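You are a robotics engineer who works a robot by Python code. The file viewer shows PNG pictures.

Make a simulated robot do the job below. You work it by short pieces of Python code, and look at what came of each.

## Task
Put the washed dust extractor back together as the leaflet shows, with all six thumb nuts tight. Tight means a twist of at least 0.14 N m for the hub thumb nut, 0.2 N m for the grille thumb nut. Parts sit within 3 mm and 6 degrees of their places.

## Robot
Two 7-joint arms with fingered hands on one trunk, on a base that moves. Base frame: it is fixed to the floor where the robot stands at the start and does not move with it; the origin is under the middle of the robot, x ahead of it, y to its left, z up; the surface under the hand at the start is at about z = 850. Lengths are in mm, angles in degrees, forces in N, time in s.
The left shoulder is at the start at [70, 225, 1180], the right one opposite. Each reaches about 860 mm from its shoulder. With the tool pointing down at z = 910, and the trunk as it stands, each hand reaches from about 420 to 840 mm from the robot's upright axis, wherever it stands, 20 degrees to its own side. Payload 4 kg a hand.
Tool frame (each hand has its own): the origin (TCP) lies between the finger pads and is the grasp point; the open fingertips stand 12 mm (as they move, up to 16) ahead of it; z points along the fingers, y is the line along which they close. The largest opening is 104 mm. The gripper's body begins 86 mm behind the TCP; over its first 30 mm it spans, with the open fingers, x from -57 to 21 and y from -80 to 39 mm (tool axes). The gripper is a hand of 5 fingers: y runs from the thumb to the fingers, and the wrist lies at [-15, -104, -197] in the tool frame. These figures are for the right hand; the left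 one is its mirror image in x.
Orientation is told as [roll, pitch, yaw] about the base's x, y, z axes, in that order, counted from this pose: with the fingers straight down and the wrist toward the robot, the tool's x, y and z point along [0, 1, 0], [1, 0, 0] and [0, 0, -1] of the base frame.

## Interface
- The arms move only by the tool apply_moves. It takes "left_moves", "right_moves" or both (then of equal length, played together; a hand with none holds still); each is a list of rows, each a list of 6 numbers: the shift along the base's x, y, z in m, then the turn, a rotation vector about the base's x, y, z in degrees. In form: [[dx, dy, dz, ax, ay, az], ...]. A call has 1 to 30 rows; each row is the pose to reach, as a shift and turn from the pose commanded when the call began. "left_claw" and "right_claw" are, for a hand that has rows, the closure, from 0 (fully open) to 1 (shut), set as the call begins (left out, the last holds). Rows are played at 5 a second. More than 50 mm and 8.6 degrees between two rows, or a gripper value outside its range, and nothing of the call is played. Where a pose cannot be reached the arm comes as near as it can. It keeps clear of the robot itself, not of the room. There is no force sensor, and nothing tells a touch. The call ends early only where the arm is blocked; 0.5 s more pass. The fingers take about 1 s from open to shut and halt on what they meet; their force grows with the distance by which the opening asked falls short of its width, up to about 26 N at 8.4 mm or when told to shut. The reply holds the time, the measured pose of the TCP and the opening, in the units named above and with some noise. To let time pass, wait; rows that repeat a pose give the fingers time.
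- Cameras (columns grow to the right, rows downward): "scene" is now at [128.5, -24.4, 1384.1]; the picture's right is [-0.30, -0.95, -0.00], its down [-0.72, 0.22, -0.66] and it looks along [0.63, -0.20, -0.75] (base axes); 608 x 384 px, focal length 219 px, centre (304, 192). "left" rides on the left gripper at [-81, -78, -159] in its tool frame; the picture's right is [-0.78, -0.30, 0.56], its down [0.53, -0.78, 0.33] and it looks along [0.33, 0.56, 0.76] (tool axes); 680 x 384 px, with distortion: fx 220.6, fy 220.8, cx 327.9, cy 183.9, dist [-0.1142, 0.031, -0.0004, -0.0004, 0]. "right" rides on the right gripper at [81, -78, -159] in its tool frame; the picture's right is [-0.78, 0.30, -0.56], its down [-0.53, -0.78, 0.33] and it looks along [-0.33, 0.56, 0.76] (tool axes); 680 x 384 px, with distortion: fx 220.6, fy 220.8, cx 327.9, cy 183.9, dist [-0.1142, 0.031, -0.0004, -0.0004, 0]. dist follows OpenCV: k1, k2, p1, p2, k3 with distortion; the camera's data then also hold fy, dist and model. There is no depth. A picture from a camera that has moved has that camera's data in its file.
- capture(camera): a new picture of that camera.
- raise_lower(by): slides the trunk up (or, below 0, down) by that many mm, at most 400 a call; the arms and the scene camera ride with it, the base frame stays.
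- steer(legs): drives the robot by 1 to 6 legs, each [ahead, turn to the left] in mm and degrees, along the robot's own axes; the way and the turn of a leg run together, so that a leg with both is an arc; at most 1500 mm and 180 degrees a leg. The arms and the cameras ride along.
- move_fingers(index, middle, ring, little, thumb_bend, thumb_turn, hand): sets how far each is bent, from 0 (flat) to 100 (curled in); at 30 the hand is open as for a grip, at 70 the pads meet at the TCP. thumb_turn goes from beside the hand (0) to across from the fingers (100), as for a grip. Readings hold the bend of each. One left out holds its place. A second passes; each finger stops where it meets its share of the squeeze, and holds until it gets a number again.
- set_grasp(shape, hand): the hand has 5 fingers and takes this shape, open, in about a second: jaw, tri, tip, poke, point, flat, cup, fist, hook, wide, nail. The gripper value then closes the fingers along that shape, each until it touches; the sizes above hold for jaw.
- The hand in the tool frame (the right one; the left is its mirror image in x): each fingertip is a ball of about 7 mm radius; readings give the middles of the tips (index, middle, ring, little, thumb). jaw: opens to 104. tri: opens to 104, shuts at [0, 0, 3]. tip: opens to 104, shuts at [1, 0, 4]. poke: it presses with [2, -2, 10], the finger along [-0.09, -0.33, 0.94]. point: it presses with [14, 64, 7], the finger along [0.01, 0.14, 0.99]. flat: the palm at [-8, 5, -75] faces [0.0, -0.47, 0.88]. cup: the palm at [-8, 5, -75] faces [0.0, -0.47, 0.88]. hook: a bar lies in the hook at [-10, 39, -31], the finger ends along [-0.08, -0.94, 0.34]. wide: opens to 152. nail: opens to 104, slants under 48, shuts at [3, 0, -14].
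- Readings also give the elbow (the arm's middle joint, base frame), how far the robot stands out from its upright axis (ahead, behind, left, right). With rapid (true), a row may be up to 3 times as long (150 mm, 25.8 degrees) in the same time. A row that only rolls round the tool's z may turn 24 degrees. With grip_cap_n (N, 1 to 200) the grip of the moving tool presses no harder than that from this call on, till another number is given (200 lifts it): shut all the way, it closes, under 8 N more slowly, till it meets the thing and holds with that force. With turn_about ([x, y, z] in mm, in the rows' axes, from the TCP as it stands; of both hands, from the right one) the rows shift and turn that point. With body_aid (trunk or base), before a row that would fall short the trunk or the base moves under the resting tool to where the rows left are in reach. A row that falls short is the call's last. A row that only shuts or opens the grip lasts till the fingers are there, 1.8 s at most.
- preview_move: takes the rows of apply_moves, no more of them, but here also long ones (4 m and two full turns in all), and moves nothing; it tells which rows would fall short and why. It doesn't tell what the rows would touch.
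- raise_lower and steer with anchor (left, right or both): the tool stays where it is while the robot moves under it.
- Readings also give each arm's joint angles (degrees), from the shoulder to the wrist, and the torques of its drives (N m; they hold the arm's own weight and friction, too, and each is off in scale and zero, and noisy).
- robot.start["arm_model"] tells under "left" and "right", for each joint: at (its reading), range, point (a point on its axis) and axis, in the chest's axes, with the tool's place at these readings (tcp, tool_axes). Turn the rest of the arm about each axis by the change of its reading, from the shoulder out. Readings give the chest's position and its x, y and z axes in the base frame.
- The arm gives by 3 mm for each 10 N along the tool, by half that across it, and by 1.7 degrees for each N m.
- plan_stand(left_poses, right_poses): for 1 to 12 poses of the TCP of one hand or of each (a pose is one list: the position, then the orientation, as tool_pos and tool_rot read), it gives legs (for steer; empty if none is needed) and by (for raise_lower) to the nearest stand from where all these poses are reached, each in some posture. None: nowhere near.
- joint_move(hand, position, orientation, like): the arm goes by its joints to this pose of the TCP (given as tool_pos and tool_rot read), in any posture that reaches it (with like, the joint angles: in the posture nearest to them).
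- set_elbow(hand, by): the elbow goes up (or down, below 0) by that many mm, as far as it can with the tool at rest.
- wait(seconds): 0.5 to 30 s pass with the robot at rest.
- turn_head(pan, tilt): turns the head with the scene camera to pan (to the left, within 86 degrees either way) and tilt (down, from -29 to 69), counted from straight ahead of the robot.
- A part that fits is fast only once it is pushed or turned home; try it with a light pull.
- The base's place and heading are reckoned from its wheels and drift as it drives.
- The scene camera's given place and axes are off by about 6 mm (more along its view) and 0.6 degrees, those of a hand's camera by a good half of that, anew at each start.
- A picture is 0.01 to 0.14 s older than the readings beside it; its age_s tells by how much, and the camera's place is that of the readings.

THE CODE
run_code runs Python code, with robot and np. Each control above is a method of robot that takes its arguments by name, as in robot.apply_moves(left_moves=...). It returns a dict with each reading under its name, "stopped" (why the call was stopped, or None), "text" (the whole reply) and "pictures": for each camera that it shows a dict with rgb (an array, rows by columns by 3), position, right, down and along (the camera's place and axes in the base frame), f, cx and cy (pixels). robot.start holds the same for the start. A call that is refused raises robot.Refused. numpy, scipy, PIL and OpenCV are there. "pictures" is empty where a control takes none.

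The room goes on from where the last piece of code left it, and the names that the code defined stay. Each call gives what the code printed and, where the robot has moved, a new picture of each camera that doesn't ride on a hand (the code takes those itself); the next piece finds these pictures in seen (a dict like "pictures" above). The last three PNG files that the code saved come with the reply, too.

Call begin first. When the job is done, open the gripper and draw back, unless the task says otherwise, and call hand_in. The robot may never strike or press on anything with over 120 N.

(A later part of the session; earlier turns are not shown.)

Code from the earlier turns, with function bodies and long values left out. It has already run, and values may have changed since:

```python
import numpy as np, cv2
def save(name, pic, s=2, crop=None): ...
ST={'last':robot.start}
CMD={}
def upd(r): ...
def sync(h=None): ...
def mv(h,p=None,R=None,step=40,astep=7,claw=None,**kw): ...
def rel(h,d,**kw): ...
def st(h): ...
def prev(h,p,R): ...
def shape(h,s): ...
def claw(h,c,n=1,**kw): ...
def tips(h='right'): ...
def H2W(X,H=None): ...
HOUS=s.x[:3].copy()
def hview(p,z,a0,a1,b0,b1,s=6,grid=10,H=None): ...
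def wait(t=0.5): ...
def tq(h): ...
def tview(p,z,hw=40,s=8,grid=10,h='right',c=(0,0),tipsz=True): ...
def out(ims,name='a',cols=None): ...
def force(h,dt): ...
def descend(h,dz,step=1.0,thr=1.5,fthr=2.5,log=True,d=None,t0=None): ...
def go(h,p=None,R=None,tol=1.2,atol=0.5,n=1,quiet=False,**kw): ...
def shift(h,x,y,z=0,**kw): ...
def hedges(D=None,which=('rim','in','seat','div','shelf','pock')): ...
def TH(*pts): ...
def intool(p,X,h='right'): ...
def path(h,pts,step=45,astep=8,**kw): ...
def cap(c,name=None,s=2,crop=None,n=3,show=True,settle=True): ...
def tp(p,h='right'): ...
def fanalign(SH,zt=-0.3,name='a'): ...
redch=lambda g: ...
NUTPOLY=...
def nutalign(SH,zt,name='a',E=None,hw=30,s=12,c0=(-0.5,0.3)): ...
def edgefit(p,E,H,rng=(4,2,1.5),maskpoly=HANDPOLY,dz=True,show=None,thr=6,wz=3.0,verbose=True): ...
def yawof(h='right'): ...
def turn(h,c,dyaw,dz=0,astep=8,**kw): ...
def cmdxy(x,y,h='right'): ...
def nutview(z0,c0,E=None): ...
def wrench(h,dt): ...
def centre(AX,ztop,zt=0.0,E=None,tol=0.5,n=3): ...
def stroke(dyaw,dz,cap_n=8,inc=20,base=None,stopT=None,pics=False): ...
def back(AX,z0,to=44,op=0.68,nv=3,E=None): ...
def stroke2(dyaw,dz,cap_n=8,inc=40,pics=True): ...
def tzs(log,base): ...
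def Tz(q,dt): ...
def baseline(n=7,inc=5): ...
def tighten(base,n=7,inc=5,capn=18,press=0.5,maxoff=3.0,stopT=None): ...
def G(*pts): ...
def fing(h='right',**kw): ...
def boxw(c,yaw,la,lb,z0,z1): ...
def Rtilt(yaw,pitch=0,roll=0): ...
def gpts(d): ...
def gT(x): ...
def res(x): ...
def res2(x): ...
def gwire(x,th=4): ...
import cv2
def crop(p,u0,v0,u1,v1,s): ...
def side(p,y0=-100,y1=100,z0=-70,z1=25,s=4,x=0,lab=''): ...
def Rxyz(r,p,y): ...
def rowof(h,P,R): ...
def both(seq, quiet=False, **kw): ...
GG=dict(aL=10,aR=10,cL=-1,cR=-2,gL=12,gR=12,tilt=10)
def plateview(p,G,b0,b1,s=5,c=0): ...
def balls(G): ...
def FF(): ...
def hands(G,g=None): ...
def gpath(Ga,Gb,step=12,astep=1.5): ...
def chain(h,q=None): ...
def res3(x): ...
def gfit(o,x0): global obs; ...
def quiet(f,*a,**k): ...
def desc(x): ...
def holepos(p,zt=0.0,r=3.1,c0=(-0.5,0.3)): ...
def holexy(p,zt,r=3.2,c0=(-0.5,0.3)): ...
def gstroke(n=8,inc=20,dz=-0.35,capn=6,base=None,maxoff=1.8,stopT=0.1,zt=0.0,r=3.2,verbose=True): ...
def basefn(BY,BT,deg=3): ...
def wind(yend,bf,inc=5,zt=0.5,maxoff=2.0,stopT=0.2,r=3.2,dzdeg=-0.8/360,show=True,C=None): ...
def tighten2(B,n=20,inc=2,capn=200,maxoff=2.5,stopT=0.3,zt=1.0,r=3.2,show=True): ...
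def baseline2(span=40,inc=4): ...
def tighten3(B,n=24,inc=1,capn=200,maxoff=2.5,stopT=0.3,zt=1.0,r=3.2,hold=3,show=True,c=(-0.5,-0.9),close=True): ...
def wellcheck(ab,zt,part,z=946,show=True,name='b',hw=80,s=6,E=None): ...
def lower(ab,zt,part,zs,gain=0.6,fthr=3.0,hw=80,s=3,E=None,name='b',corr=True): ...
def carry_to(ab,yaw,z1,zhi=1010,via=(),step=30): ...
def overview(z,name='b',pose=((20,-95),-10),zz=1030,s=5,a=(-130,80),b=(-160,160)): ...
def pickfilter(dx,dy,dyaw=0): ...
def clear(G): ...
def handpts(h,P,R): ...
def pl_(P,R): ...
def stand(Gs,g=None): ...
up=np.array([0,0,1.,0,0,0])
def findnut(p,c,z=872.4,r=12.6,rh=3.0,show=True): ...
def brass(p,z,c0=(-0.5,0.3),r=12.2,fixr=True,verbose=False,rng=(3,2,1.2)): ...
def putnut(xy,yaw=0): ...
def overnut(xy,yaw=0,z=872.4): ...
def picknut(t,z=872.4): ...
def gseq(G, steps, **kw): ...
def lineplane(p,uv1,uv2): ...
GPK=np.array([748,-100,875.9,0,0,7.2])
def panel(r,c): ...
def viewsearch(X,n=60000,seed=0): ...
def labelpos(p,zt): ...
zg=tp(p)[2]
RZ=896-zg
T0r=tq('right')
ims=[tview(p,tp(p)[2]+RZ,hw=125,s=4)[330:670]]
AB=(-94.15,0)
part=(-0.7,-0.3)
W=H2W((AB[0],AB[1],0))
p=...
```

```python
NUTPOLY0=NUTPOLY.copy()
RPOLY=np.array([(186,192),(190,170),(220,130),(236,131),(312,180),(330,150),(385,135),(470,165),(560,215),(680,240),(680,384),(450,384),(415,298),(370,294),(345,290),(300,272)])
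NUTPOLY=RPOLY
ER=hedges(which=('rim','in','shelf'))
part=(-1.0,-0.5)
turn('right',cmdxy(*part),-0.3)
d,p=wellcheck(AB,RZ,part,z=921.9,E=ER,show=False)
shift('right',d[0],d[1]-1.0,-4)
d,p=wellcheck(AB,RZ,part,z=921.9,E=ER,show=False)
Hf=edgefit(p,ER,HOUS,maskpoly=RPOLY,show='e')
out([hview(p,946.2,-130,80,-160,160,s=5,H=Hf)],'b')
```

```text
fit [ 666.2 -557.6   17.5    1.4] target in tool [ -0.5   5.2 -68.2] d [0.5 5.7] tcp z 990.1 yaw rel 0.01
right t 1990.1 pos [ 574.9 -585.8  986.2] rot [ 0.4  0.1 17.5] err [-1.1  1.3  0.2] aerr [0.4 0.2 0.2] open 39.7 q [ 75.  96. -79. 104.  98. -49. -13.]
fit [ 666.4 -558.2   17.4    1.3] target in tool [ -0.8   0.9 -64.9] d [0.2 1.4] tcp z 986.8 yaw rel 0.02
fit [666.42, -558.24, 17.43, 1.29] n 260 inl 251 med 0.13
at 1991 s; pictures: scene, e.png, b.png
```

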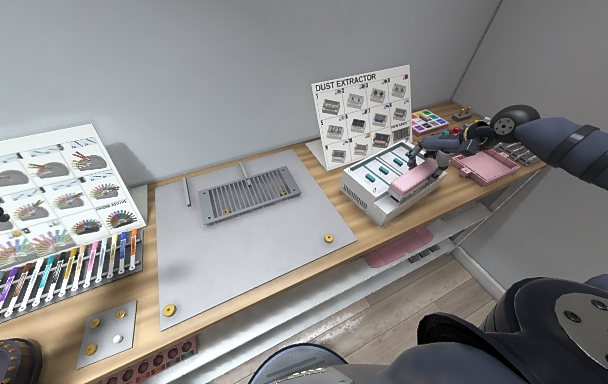

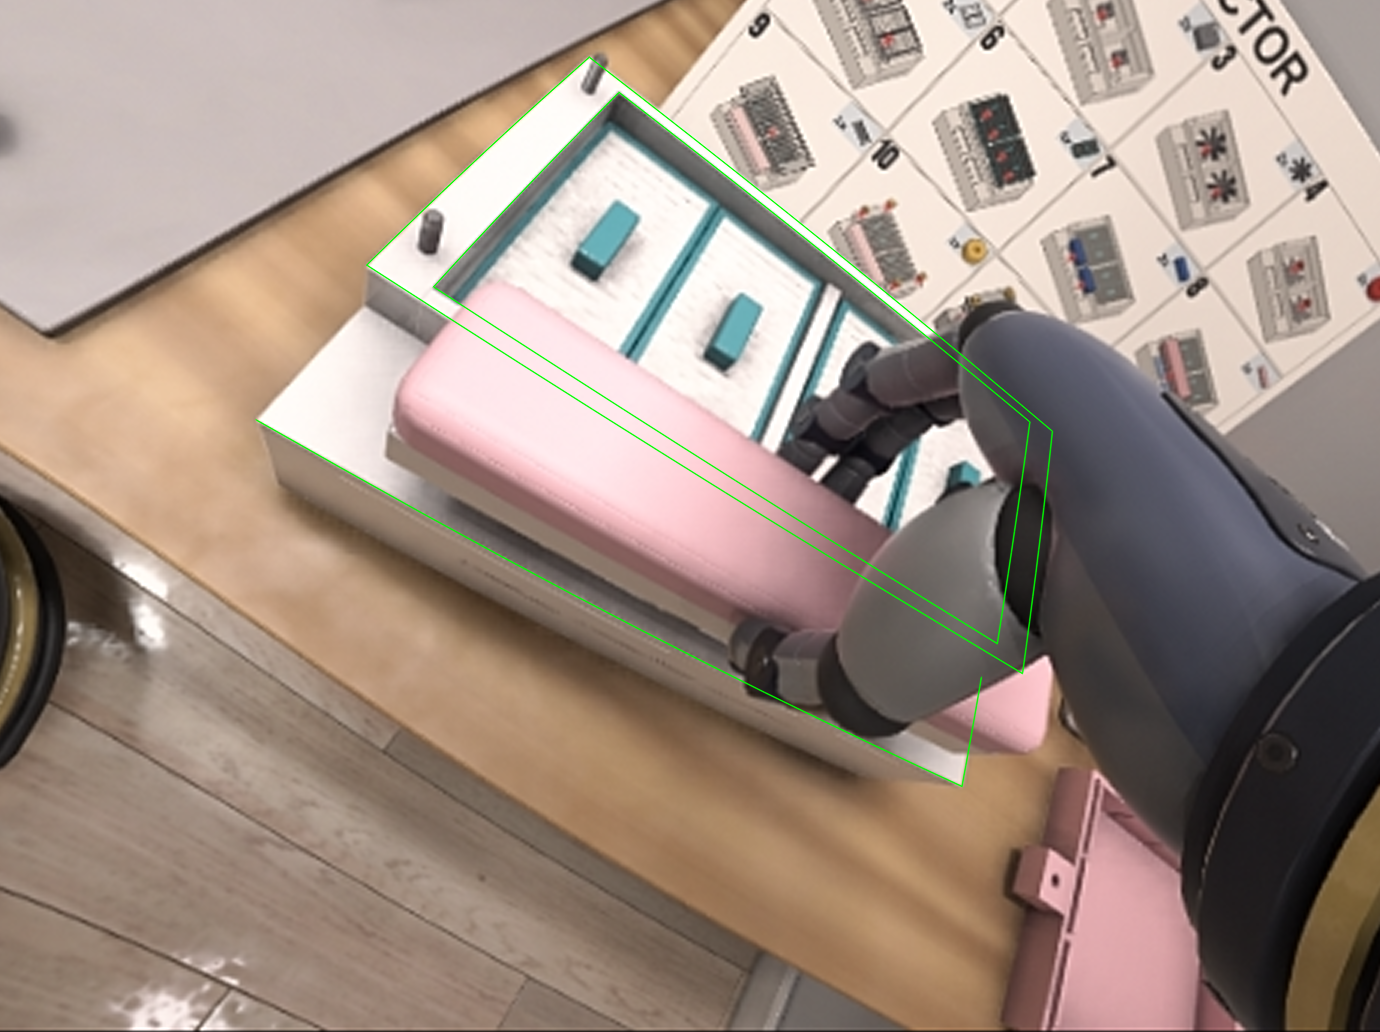

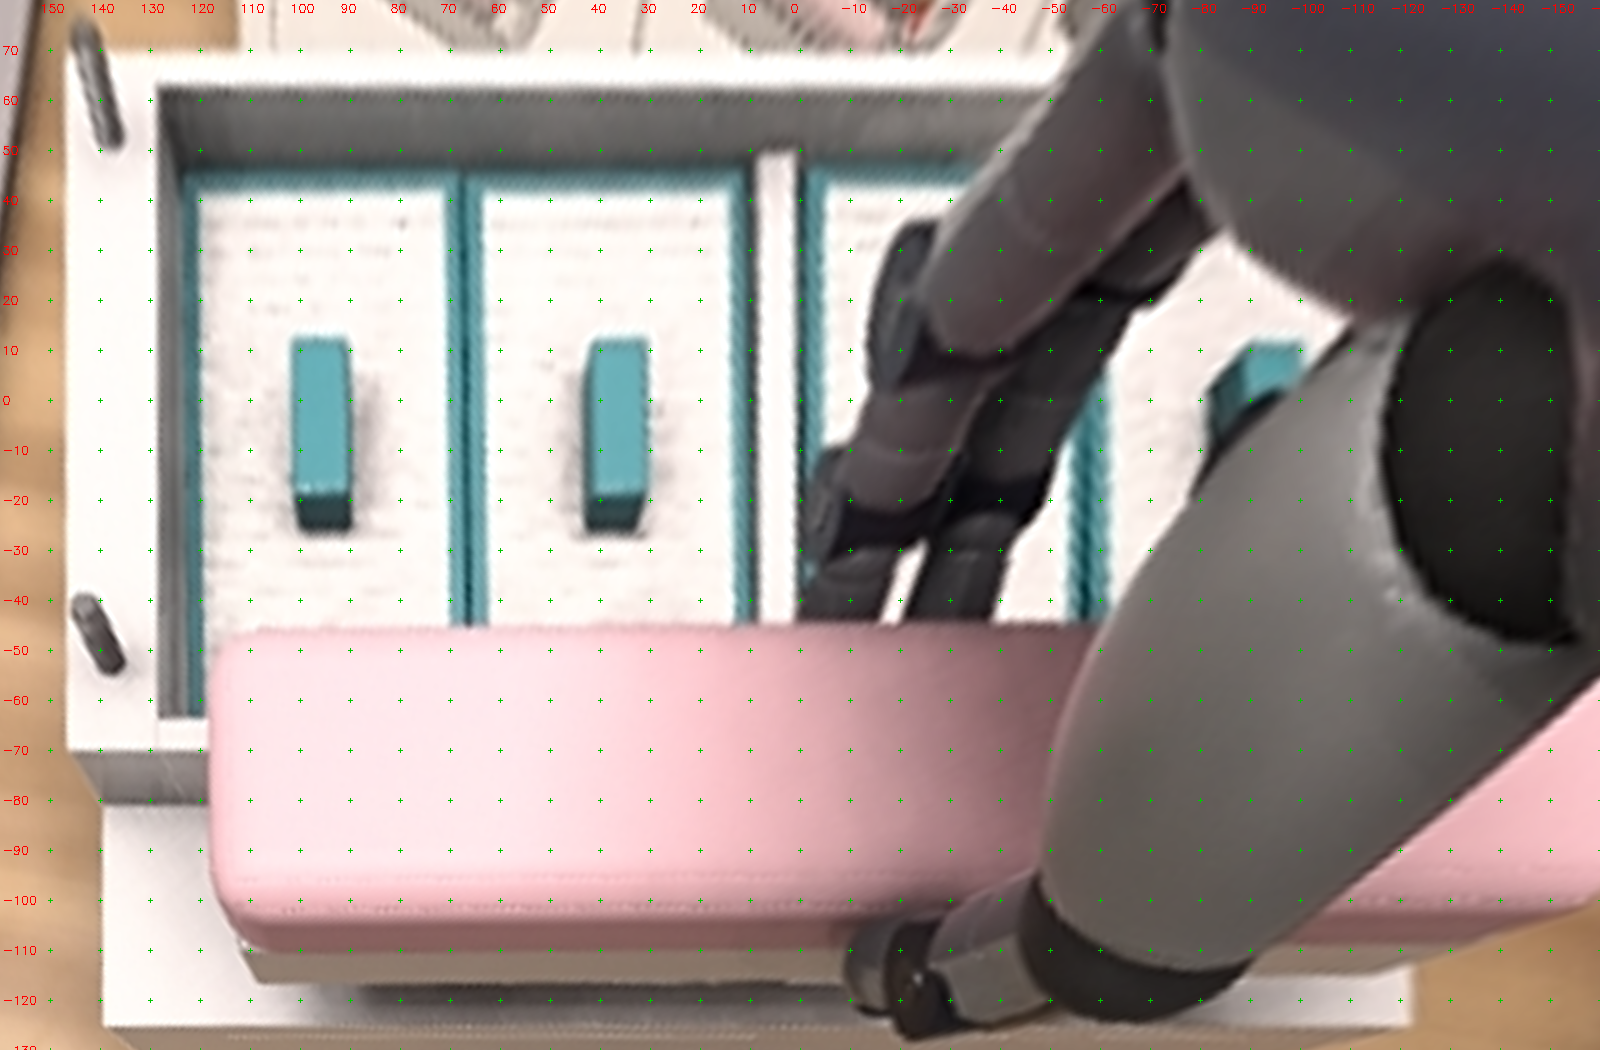

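```python
turn('right',cmdxy(*part),-0.35)
def lower2(ab,zt,part,zs,fthr=3.0,gain=0.6):
    ims=[]; d=np.zeros(2); T0=np.array(tq('right'))
    for dz in zs:
        quiet(shift,'right',gain*d[0],gain*d[1],dz,step=3)
        F=force('right',np.array(tq('right'))-T0)
        print('F',np.round(F,1),'cmd',round(CMD['right'][0][2],1),'op',ST['last']['right_opening'],end=' ')
        d,p=wellcheck(ab,zt,part,z=921.9,show=False,E=ER); d=np.clip(d,-1.5,1.5)
        ims.append(tview(p,tp(p)[2]+zt,hw=125,s=4,tipsz=False)[360:680])
        if F[2]>fthr: print('force');break
    out(ims[-8:],'b',cols=2);return p
p=lower2((-94.7,0),RZ,part,[-4,-3,-4,-4,-3,-2,-3,-3])
```

```text
F [-1.2  0.2  1.4] cmd 982.0 op 39.8 fit [ 665.5 -558.8   17.6    1.3] target in tool [ -0.9   0.1 -60.4] d [0.1 0.6] tcp z 982.3 yaw rel -0.53
F [0.1 0.  0.4] cmd 979.0 op 40.3 fit [ 665.7 -558.    17.5    1.3] target in tool [ -1.    0.8 -57.5] d [0.  1.3] tcp z 979.4 yaw rel -0.48
F [-0.7  0.2  0.9] cmd 975.0 op 40.3 fit [ 665.3 -558.7   17.5    1.1] target in tool [ -1.   -0.7 -53.2] d [ 0.  -0.2] tcp z 975.1 yaw rel -0.49
F [0.4 0.1 0.2] cmd 971.0 op 40.3 fit [ 666.4 -558.9   17.6    1.8] target in tool [ -0.5  -0.1 -50.2] d [0.5 0.4] tcp z 972.1 yaw rel -0.5
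F [-0.7  0.2  0.8] cmd 968.0 op 40.3 fit [ 665.9 -559.    17.5    1.4] target in tool [ -1.3  -1.  -47. ] d [-0.3 -0.5] tcp z 968.9 yaw rel -0.49
F [-1.1  0.2  1.4] cmd 966.0 op 40.3 fit [ 665.4 -557.9   17.5    1.4] target in tool [ -0.9  -1.3 -44.8] d [ 0.1 -0.8] tcp z 966.7 yaw rel -0.47
F [0.1 0.1 0.4] cmd 963.0 op 39.9 fit [ 665.5 -558.8   17.5    1. ] target in tool [ -1.   -1.1 -40.9] d [-0.  -0.6] tcp z 962.8 yaw rel -0.5
F [-1.1  0.2  1.6] cmd 960.0 op 40.0 fit [ 666.3 -558.2   17.5    1.6] target in tool [ -1.1  -0.5 -38.7] d [-0.1  0. ] tcp z 960.6 yaw rel -0.49
at 2001 s; pictures: scene, b.png
```

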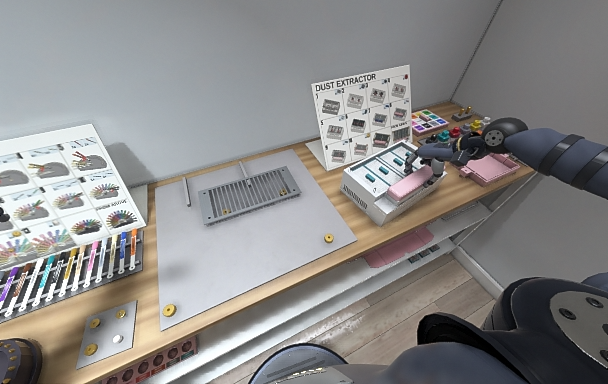

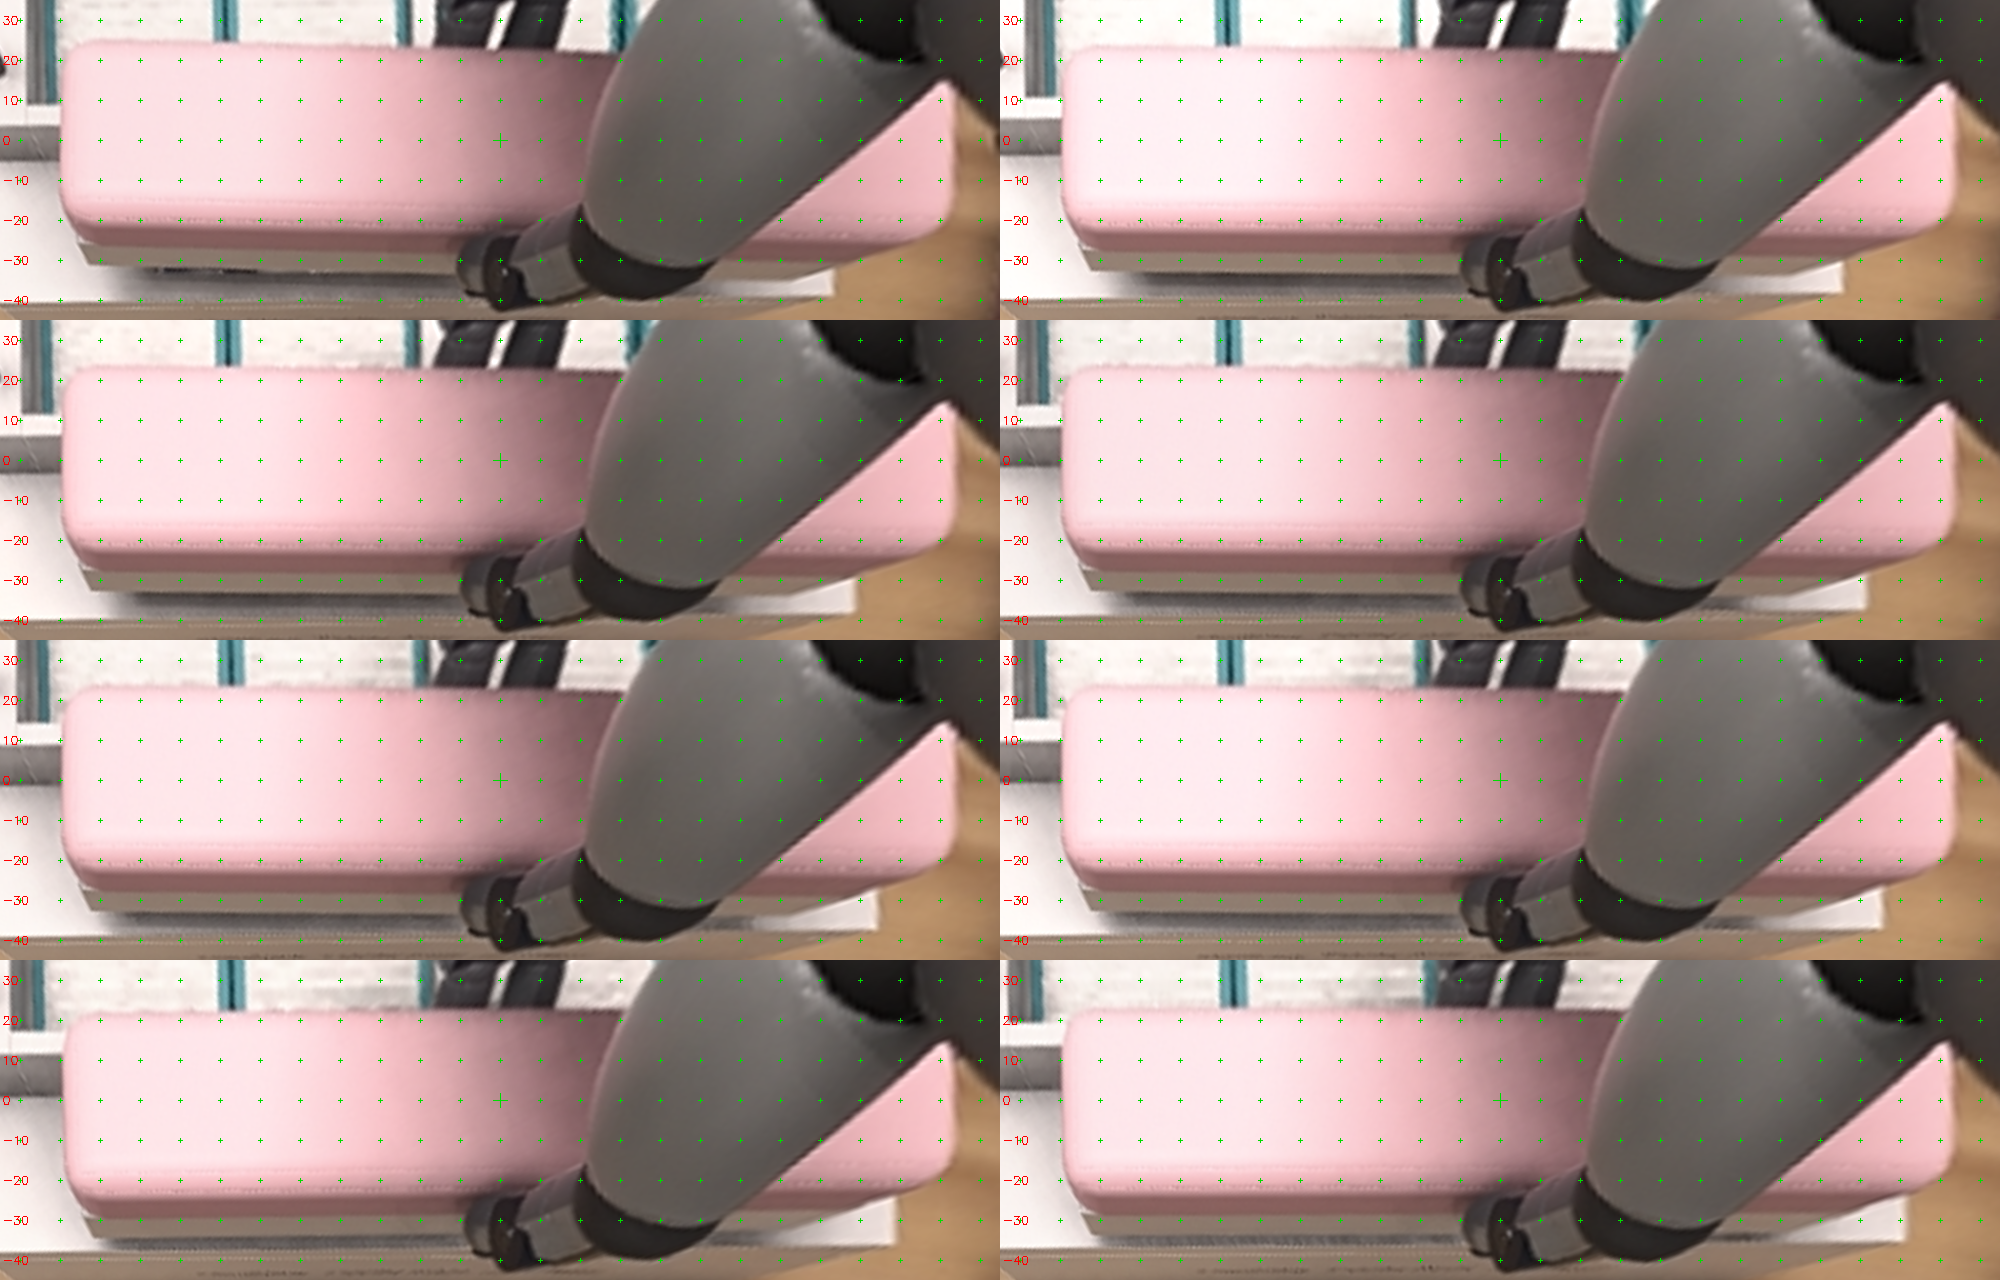

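```python
shift('right',0,0.5,-1,quiet=True)
descend('right',3.5,step=0.7,thr=4,fthr=2.0)
d,p=wellcheck(AB,RZ,part,z=921.9,show=False,E=ER)
claw('right',0.42,4);tips()
rel('right',[0,0,14],step=3,quiet=True);rel('right',[0,0,45],step=15,quiet=True)
NUTPOLY=NUTPOLY0
W=H2W((-30,-105,0));mv('right',[W[0],W[1],1040],Rtilt(0))
EB=[e for e in hedges(which=('rim','in','shelf'))]
print([(np.round(a).tolist(),np.round(b).tolist()) for a,b in EB])
p=cap('right','r');Hf=edgefit(p,EB,HOUS,maskpoly=NUTPOLY)
out([hview(p,958.5,-135,-50,-160,160,s=6,H=Hf),hview(p,921.9,-135,-50,-160,160,s=6,H=Hf)],'b',cols=1)
```

```text
p [ 576.2 -585.6  958.9] e [ 0.2 -0.1  0.3] F [ 0.1 -0.1 -0. ] op 40.0
p [ 576.8 -586.4  958.8] e [ 0.8 -0.9  0.9] F [-0.3 -0.3  0.5] op 40.2
p [ 576.7 -586.3  958.5] e [ 0.7 -0.8  1.3] F [ 2.2 -0.5  1.4] op 40.2
p [ 576.3 -586.1  958.4] e [ 0.3 -0.6  1.9] F [ 0.5 -0.2  2.8] op 40.2
contact at [ 576.3 -586.1  958.4] F [ 0.5 -0.2  2.8] e [ 0.3 -0.6  1.9]
fit [ 666.7 -558.3   17.5    1.5] target in tool [ -1.1  -0.  -35.8] d [-0.1  0.5] tcp z 957.7 yaw rel -0.43
tri open 60.7 bend [47.0, 46.0, 95.0, 96.0, 47.0, 100.0] tips [[10.1, 38.0, 4.2], [-8.9, 38.5, 4.3], [-25.3, -7.4, -54.4], [-37.1, -9.3, -62.3], [0.2, -37.9, 2.2]]
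right t 2009.5 pos [ 665.7 -668.3 1041.9] rot [0.5 0.1 0.3] err [-1.8  0.4  1.9] aerr [0.5 0.1 0.3] open 60.7 q [ 78.  80. -69.  78.  89. -62.  -4.]
[([-69.0, 147.0, 945.0], [-69.0, -147.0, 945.0]), ([-69.0, -147.0, 945.0], [69.0, -147.0, 945.0]), ([69.0, -147.0, 945.0], [69.0, 147.0, 945.0]), ([69.0, 147.0, 945.0], [-69.0, 147.0, 945.0]), ([-63.0, 129.0, 945.0], [-63.0, -129.0, 945.0]), ([-63.0, -129.0, 945.0], [63.0, -129.0, 945.0]), ([63.0, -129.0, 945.0], [63.0, 129.0, 945.0]), ([63.0, 129.0, 945.0], [-63.0, 129.0, 945.0]), ([-119.0, 147.0, 920.0], [-119.0, -147.0, 920.0]), ([-119.0, -147.0, 920.0], [-69.0, -147.0, 920.0])]
fit [664.45, -559.02, 17.53, 2.2] n 460 inl 374 med 0.25
at 2010 s; pictures: scene, r.png, b.png
```

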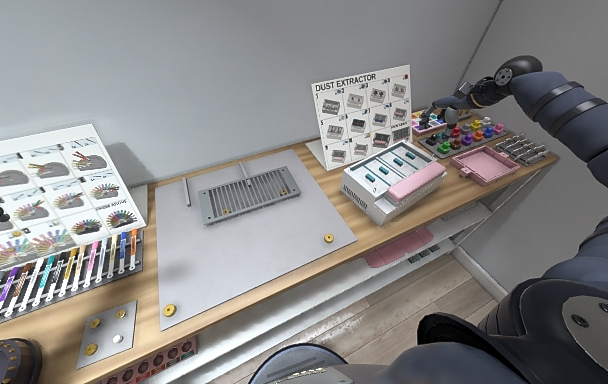

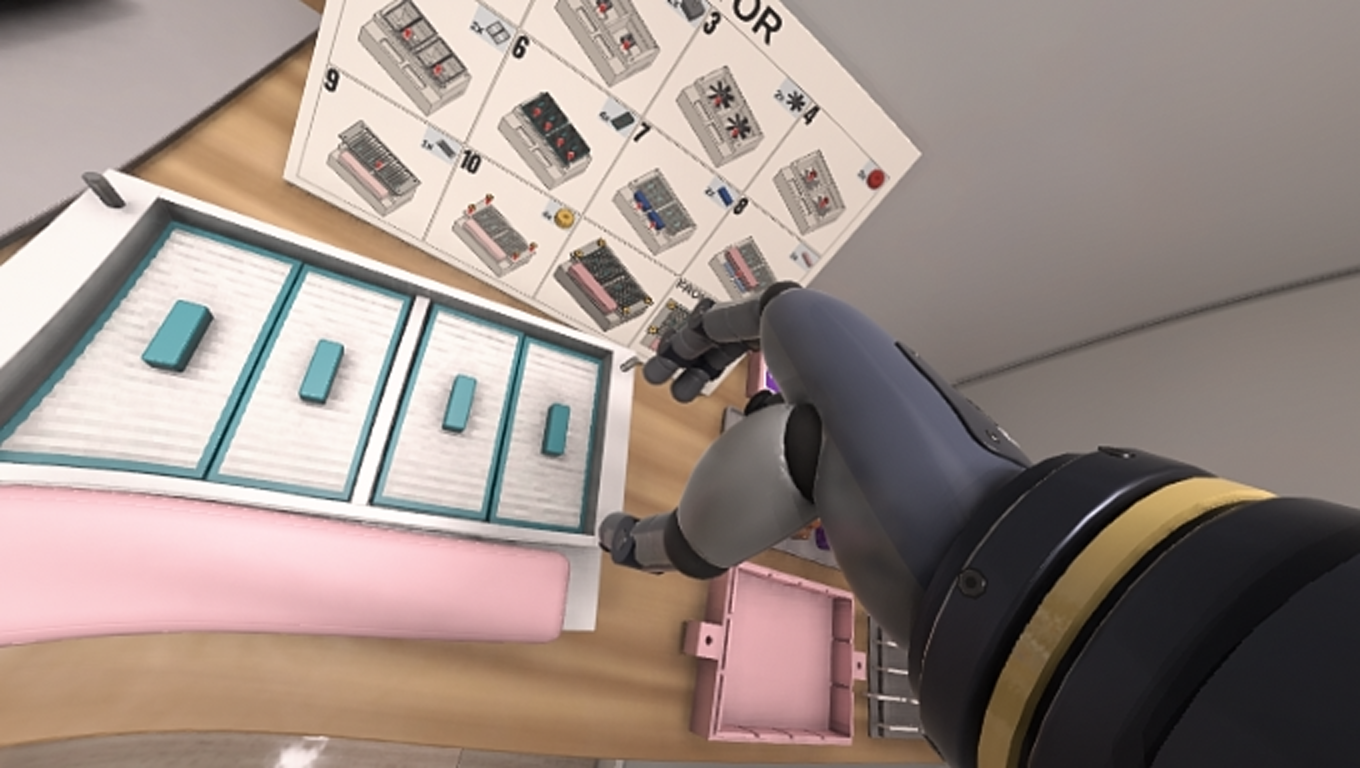

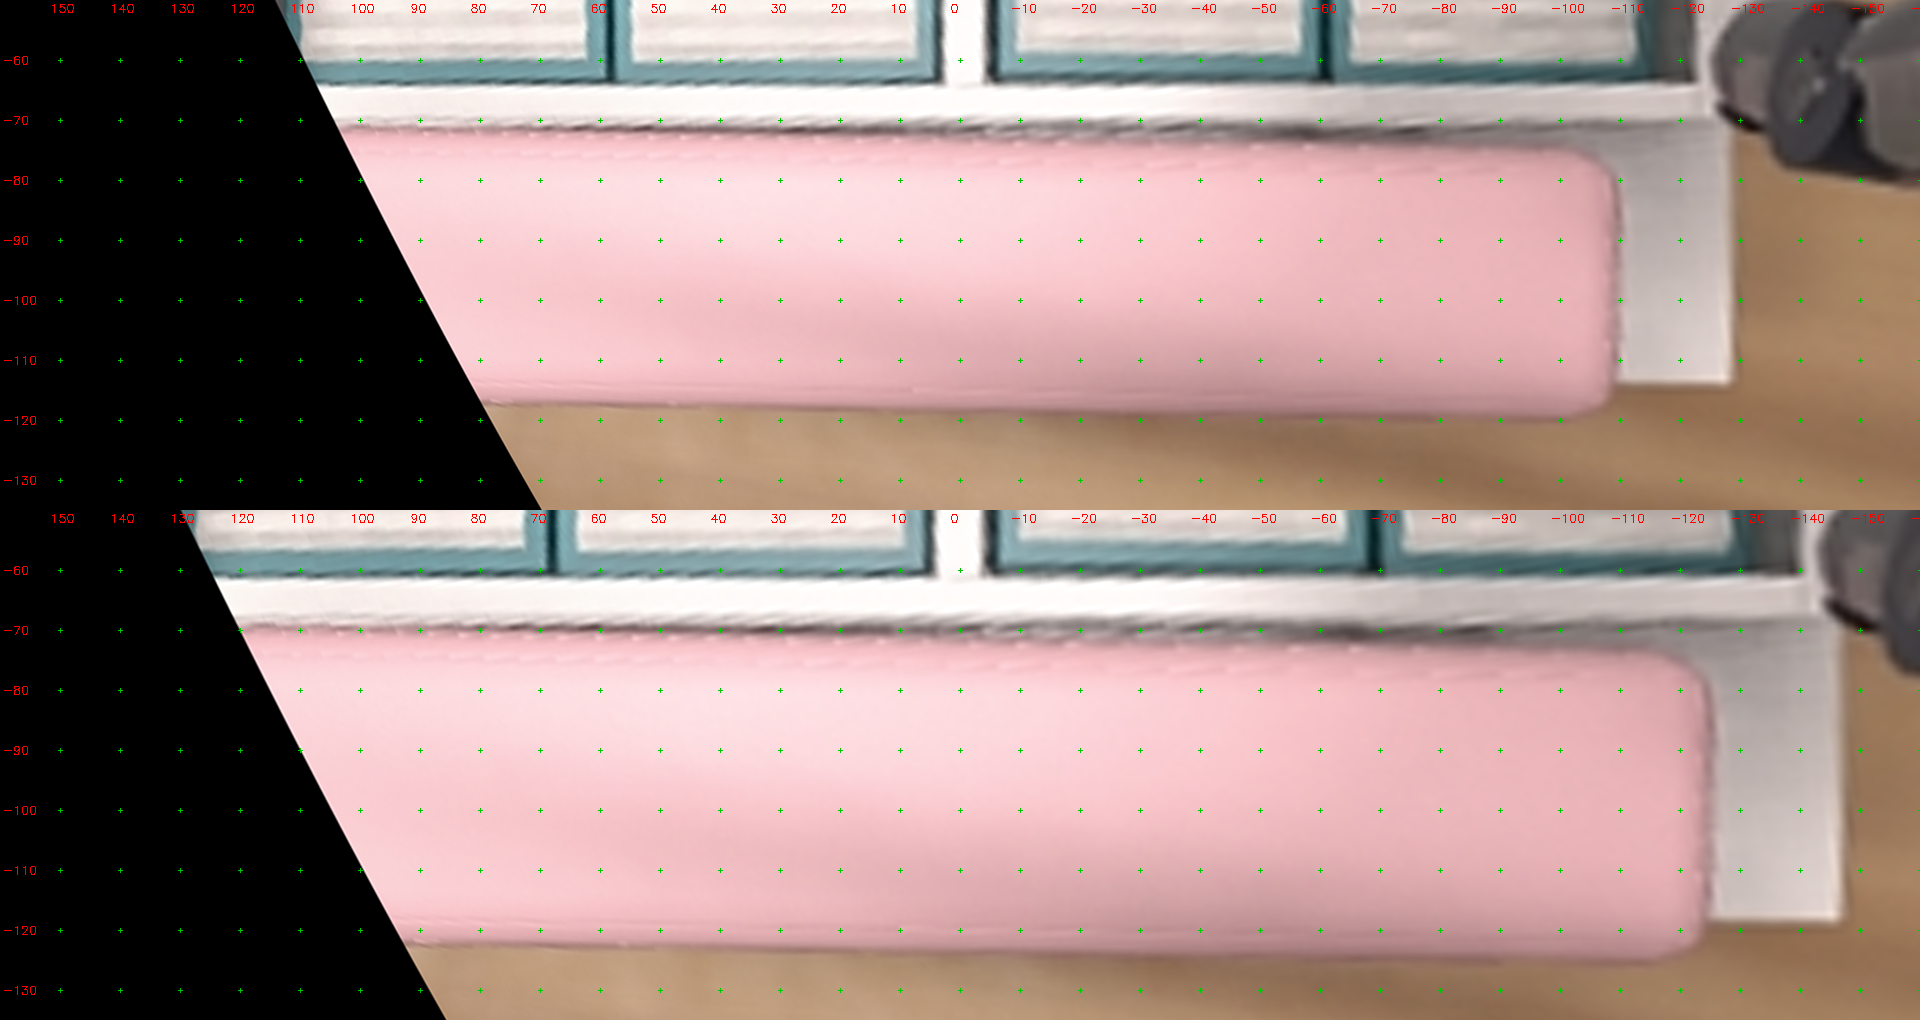

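```python
claw('right',0.62,1)
path('right',[([600,-450,1040],[0,0,10]),([560,-100,980],[0,0,20])],step=35,astep=6)
for y in (15,30,45):
    print(y);prev('right',[448,123.6,872],Rtilt(y))
```

```text
right t 2015.7 pos [559.6 -99.3 977.5] rot [ 0.2  0.1 19.9] err [-0.4  0.7 -2.5] aerr [ 0.2  0.2 -0.1] open 39.2 q [ 78.  27. -84. 124.  46. -87.  75.]
15
every row is in reach
right fingertips at the last pose, as now bent (base frame): [[471.0, 140.0, 868.0], [475.0, 123.0, 868.0], [447.0, 98.0, 927.0], [449.0, 87.0, 934.0], [421.0, 118.0, 869.0]]
30
every row is in reach
right fingertips at the last pose, as now bent (base frame): [[466.0, 146.0, 868.0], [475.0, 130.0, 868.0], [453.0, 99.0, 927.0], [458.0, 89.0, 934.0], [423.0, 111.0, 869.0]]
45
every row is in reach
right fingertips at the last pose, as now bent (base frame): [[459.0, 150.0, 868.0], [472.0, 137.0, 868.0], [460.0, 102.0, 927.0], [467.0, 93.0, 934.0], [428.0, 105.0, 869.0]]
at 2016 s; pictures: scene
```

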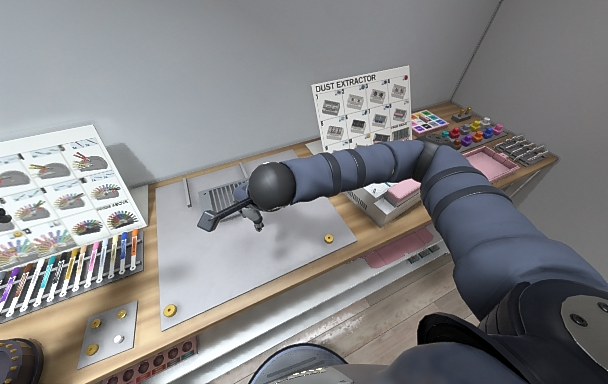

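```python
mv('right',[470,90,940],Rtilt(30),step=25,quiet=True)
p,t=overnut((448,123.6),30)
ims=[tview(p,872.4,hw=30,s=10)]
if np.abs(t[:2]).max()<5:
    p=picknut(t);ims.append(tview(p,tp(p)[2]+2,hw=30,s=10))
out(ims,'a')
```

```text
circle [449.35, 124.06, 872.4, 12.2] n 35 med 0.17
[ -0.2   1.4 -42.9]
[-1.4 -1.2 -7.3]
contact at [449.2 123.8 873.2] F [ 0.  -1.5  1.8] e [ 0.   0.2 -0.1]
right t 2022.9 pos [449.2 123.8 873.2] rot [ 0.3 -0.1 30.1] err [0.  0.7 0.4] aerr [0.3 0.1 0.1] open 39.2 q [ 58. -12. -92. 100.  23. -91.  76.]
tri open 19.2 bend [64.0, 65.0, 98.0, 99.0, 61.0, 100.0] tips [[9.3, 14.9, 4.1], [-9.5, 14.6, 3.8], [-24.8, -6.7, -60.2], [-36.0, -7.7, -66.7], [0.0, -19.0, 2.8]]
tri open 19.2 bend [64.0, 65.0, 99.0, 100.0, 61.0, 100.0] tips [[9.3, 14.9, 4.1], [-9.5, 14.6, 3.8], [-25.6, -6.4, -60.6], [-36.3, -7.0, -67.2], [0.0, -19.0, 2.8]]
circle [444.47, 127.01, 907.24, 12.2] n 35 med 0.3
[ 2.6 -2.2  2. ]
at 2028 s; pictures: scene, a.png
```

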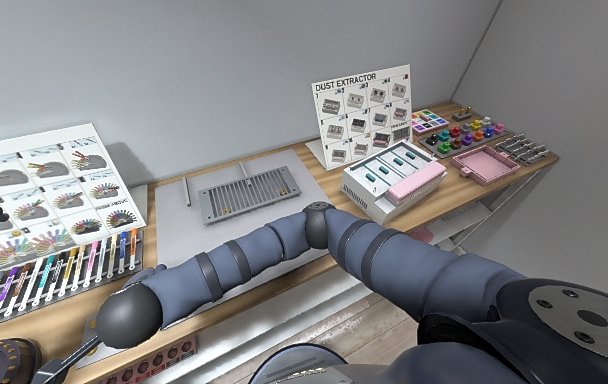

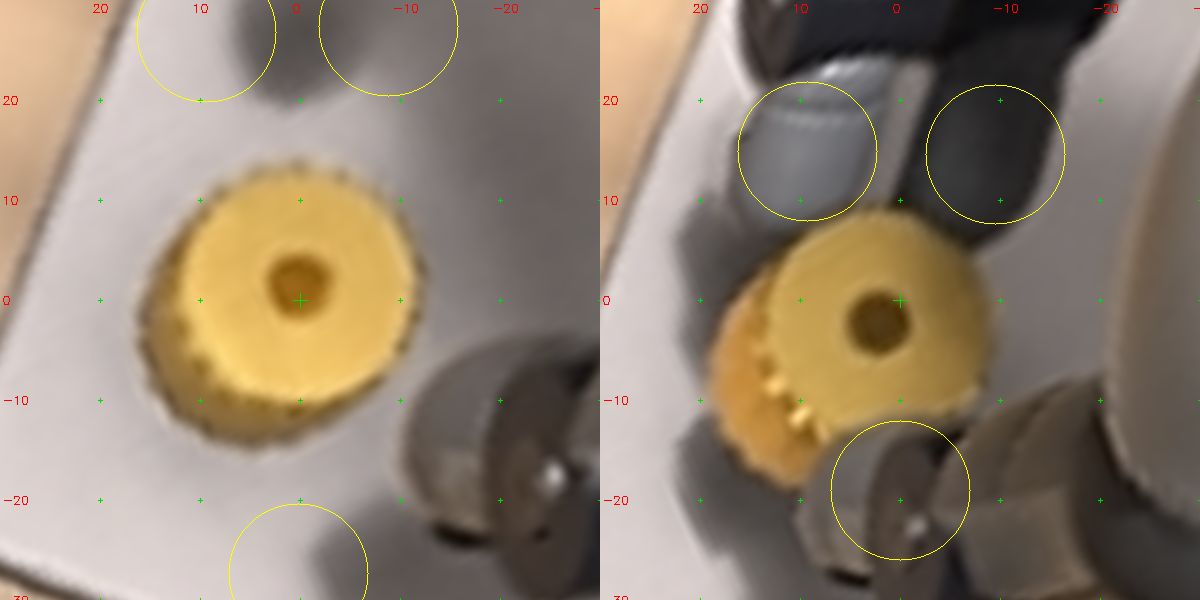

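```python
path('right',[([460,110,888],[0,0,30]),([580,-200,888],[0,0,20])],step=15,astep=3)
p=cap('right',n=2);ims=[tview(p,tp(p)[2]-2,hw=30,s=10)]
rel('right',[0,0,877-tp(p)[2]],step=3,quiet=True)
descend('right',3.5,step=0.7,thr=4,fthr=2.0,log=False);st('right')
claw('right',0.62,3);rel('right',[0,0,6],step=3,quiet=True);rel('right',[0,0,35],step=15,quiet=True)
p=cap('right');x4=brass(p,872.4,verbose=True);ims.append(tview(p,872.4,hw=30,s=10));out(ims,'a')
GH=np.array([664.4,-559.2,949.8,0,0,17.55])
GG.update(gL=-8.5,gR=-8.5,cL=-15,cR=-15)
r=stand([GPK+8*up,GPK+110*up,(GPK+GH)/2+70*up,GH,GH+40*up])
```

```text
right t 2033.0 pos [ 581.2 -200.9  889.3] rot [ 0.5  0.  20.2] err [ 1.2 -0.9  1.3] aerr [0.5 0.2 0.2] open 19.3 q [ 60.  46. -80. 124.  35. -72.  61.]
contact at [ 578.7 -197.6  881.3] F [-0.6  0.5  2.7] e [0.3 0.2 1. ]
right t 2035.7 pos [ 578.7 -197.6  881.3] rot [ 0.3 -0.2 20.4] err [-1.3  2.4  6. ] aerr [ 0.4 -0.1  0.4] open 0.0 q [ 59.  45. -80. 124.  33. -71.  61.]
circle [580.18, -201.24, 872.4, 12.2] n 35 med 0.19
legs: [[0.0, -90.0], [225.0, 0.0], [0.0, 90.0]]
by: -100.0
at 2039 s; pictures: scene, a.png
```

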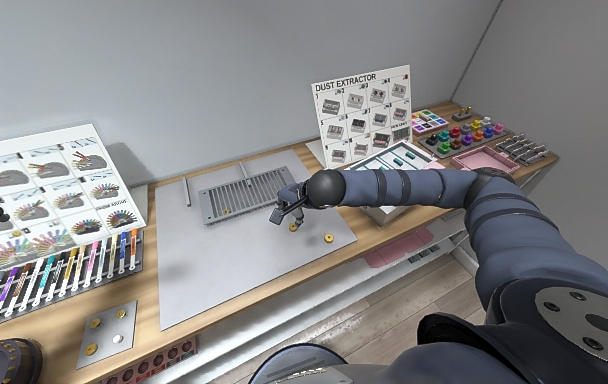

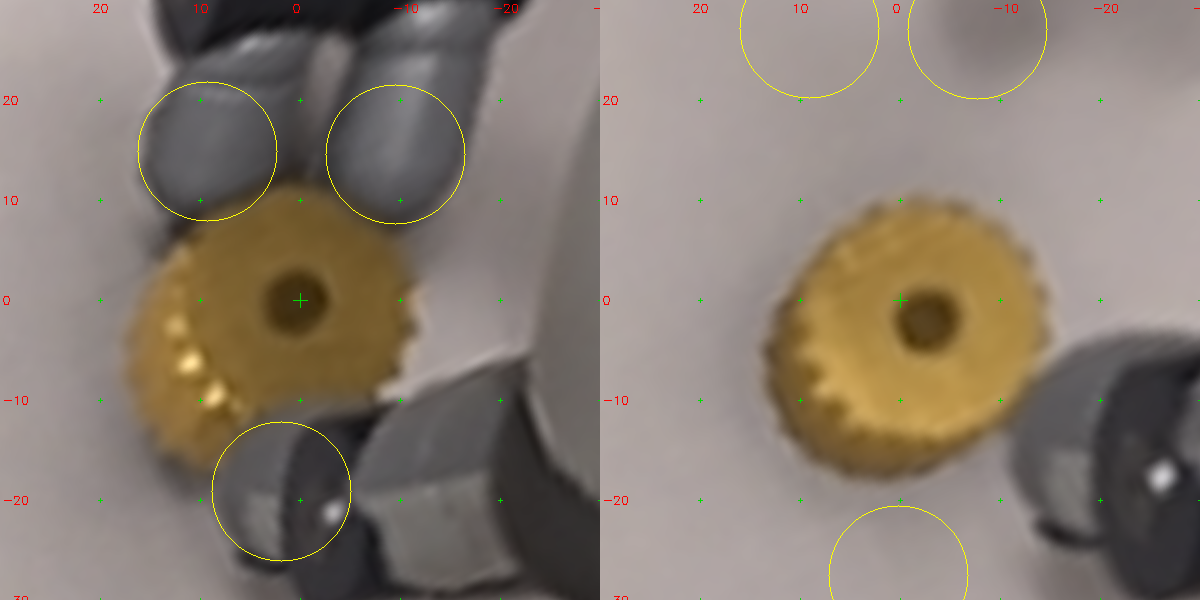

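```python
mv('right',[560,-300,1100],Rtilt(10),step=35)
ims=[]
for pan,tilt in ((-86,55),(-45,66),(86,55),(0,69)):
    r=upd(robot.turn_head(pan=pan,tilt=tilt));ims.append(cv2.resize(cap('scene',n=1)['rgb'],None,fx=1.6,fy=1.6,interpolation=cv2.INTER_CUBIC))
out(ims,'a',cols=2);print(ST['last'].get('stands out'),ST['last']['chest position'])
```

```text
right t 2041.2 pos [ 559.7 -300.7 1099.7] rot [ 0.3  0.3 10.1] err [-0.3 -0.7 -0.3] aerr [0.2 0.3 0.1] open 39.3 q [ 82.  61. -60. 133.  72. -90.  57.]
[510.0, 270.0, 624.0, 577.0] [115.6, -98.8, 1203.8]
at 2051 s; pictures: scene, a.png
```

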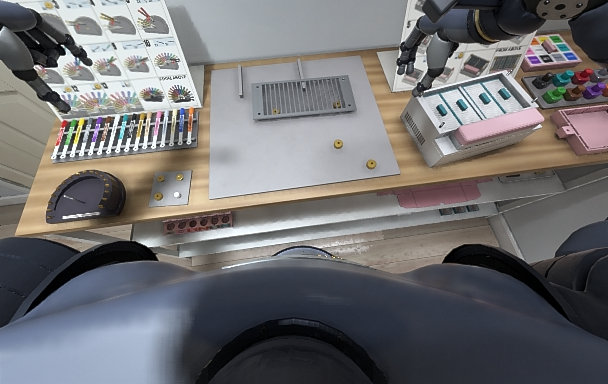

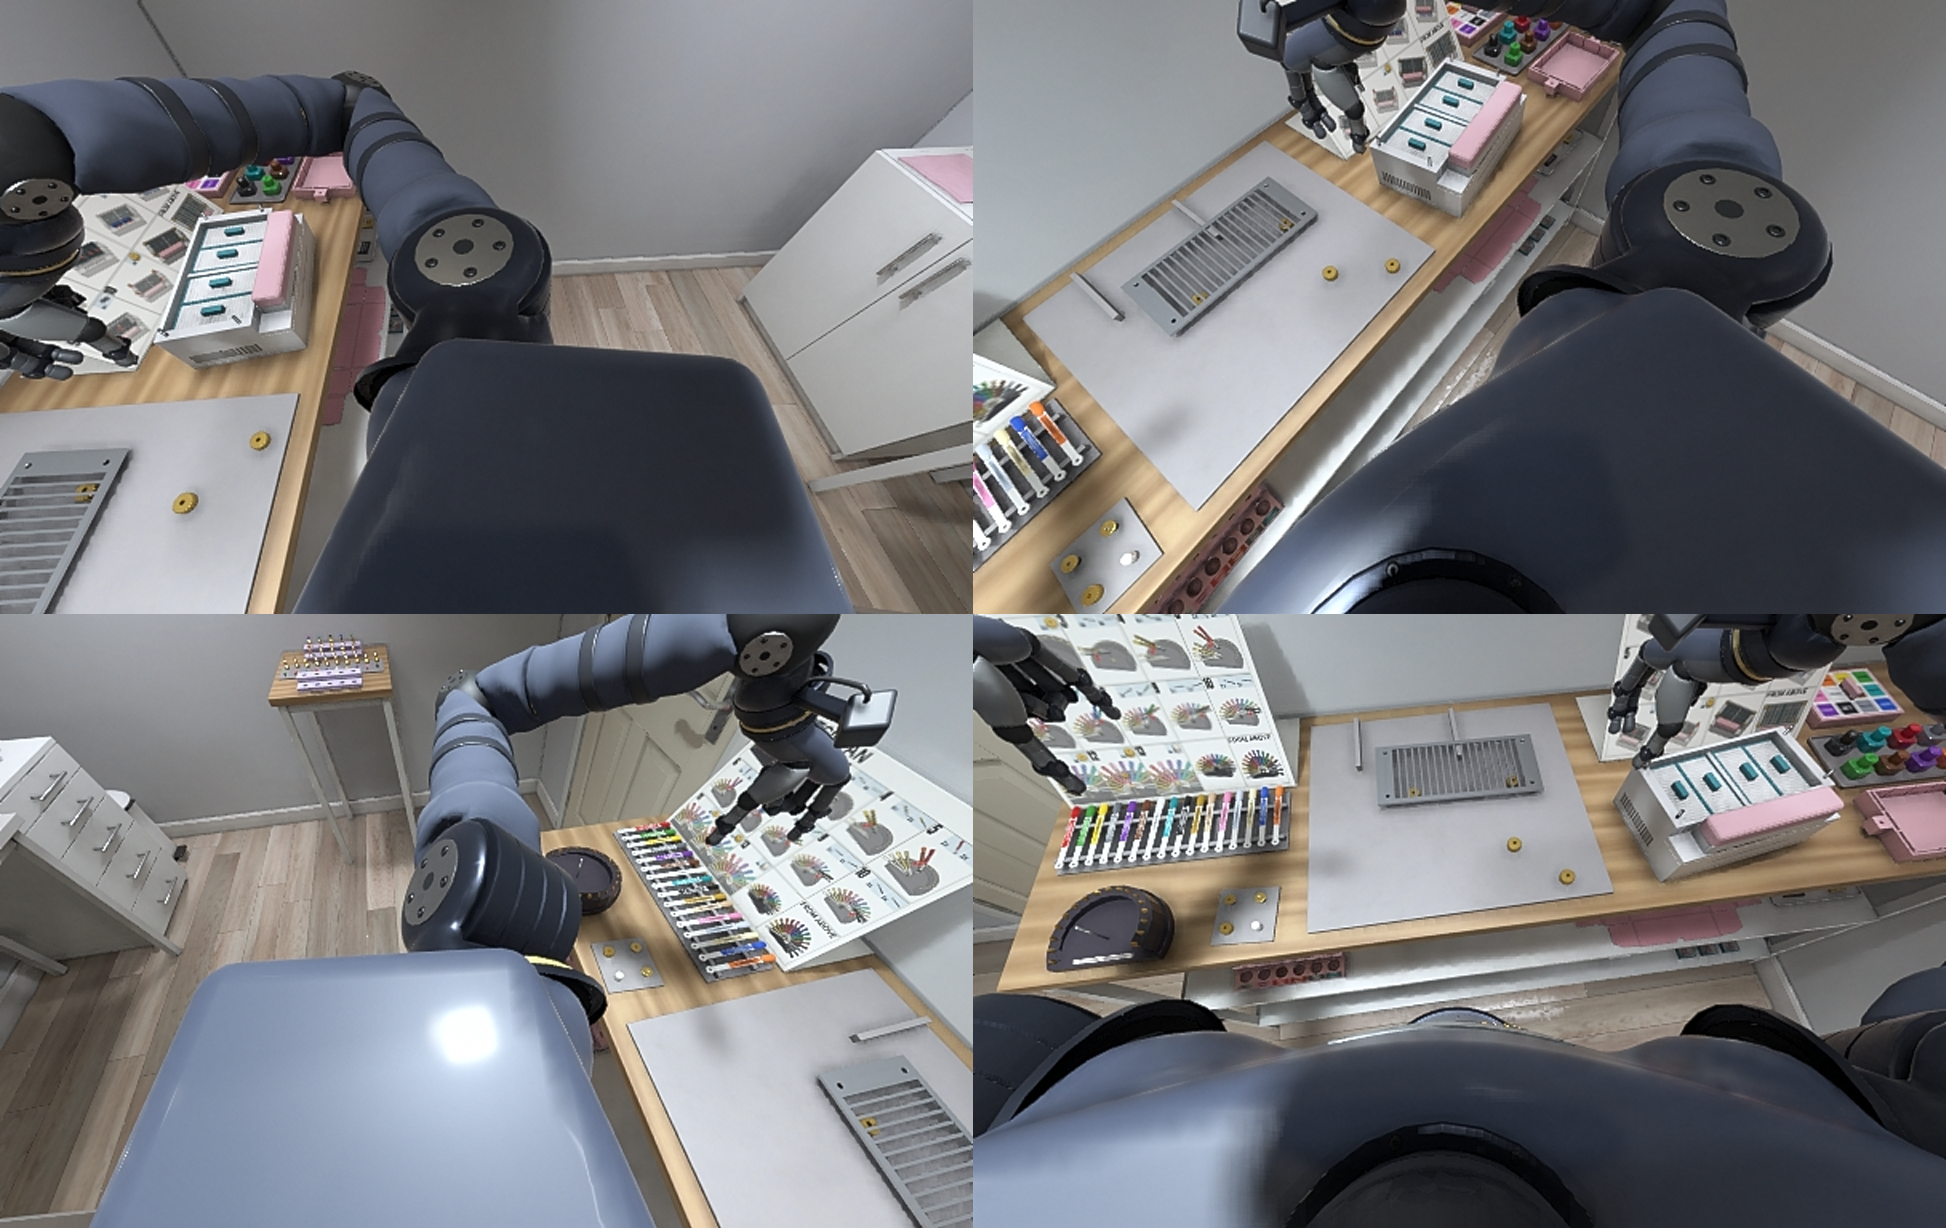

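```python
r=upd(robot.turn_head(pan=-5,tilt=48))
r=upd(robot.steer(legs=[[-50,0],[0,-85],[225,0],[0,90],[50,0]]));sync()
print(r['text'][:1500])
```

```text
clock: 2063.1
left_tool_pos: [495.9, 86.1, 1129.3]
left_tool_rot: [-0.5, -0.1, 5.4]
left_opening: 86.1
left_shape: tip
left_bend: [37.0, 93.0, 95.0, 96.0, 37.0, 98.0]
left_fingertips: [[0.0, 49.8, 3.8], [7.6, -4.1, -46.9], [25.0, -6.5, -55.2], [35.6, -8.7, -62.0], [0.2, -51.3, 3.6]]
left_joint angles: [138.8, 94.5, -109.8, 130.0, 84.2, -84.5, 36.7]
left_joint torques: [5.8, -8.96, 7.02, 0.2, -0.14, 0.47, -0.04]
left_elbow: [151.4, 238.2, 1196.7]
right_tool_pos: [587.9, -481.0, 1099.8]
right_tool_rot: [0.3, 0.2, 15.4]
right_opening: 39.3
right_shape: tri
right_bend: [54.0, 55.0, 95.0, 96.0, 54.0, 100.0]
right_fingertips: [[9.1, 27.2, 4.0], [-7.7, 27.1, 3.9], [-24.5, -7.1, -56.1], [-37.1, -7.7, -62.2], [0.2, -27.5, 2.7]]
right_joint angles: [82.2, 61.2, -59.9, 133.3, 71.5, -90.2, 57.4]
right_joint torques: [11.38, 0.71, 6.66, -1.0, -0.62, 0.4, -0.02]
right_elbow: [413.9, -802.4, 1191.8]
trunk travel left (down, up): [-699.0, 241.0]
robot x, y, heading: [129.5, -322.5, 4.8]
stands out: [509.0, 270.0, 624.0, 577.0]
chest position: [126.5, -321.9, 1203.1]
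chest axes: [[0.9964, 0.0845, 0.0011], [-0.0845, 0.9964, 0.0], [-0.0011, -0.0001, 1.0]]
head pan, tilt: [-5.0, 47.9]
at 2063 s; pictures: scene
```

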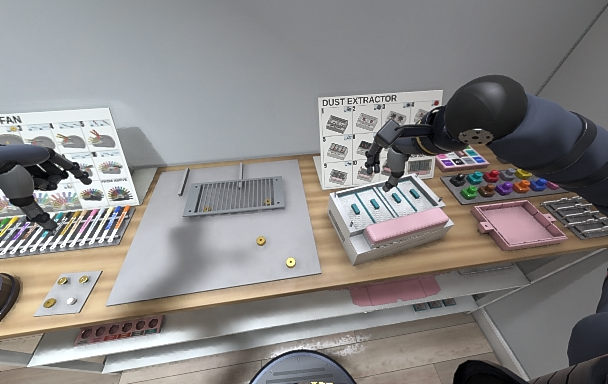

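```python
HOUS_OLD=np.array(HOUS).copy()
A=lambda *x:np.array(x,float)
zr=944.8;zs_=920.5
E2=[(A(-69.3,-147,zr),A(69.3,-147,zr)),(A(69.3,-147,zr),A(69.3,147,zr)),(A(69.3,147,zr),A(-69.3,147,zr)),
    (A(-63.1,-128.6,zr),A(63.1,-128.6,zr)),(A(63.1,-128.6,zr),A(63.1,128.6,zr)),(A(63.1,128.6,zr),A(-63.1,128.6,zr)),
    (A(-69.3,147,zr),A(-69.3,124,zr)),(A(-119,147,zs_),A(-119,120,zs_))]
W=H2W((10,-60,0));mv('right',[W[0],W[1],1050],Rtilt(10))
p=cap('right');Hf=edgefit(p,E2,HOUS,rng=(12,8,4,2,1.5),maskpoly=NUTPOLY,show='e')
```

```text
right t 2064.5 pos [ 692.4 -614.9 1048.5] rot [0.1 0.  9.9] err [ 0.4 -1.2 -1.5] aerr [ 0.1  0.  -0.1] open 39.3 q [ 72.  72. -60. 112.  69. -72.  34.]
fit [661.81, -554.42, 18.14, 1.48] n 256 inl 250 med 0.12
at 2065 s; pictures: scene, e.png
```

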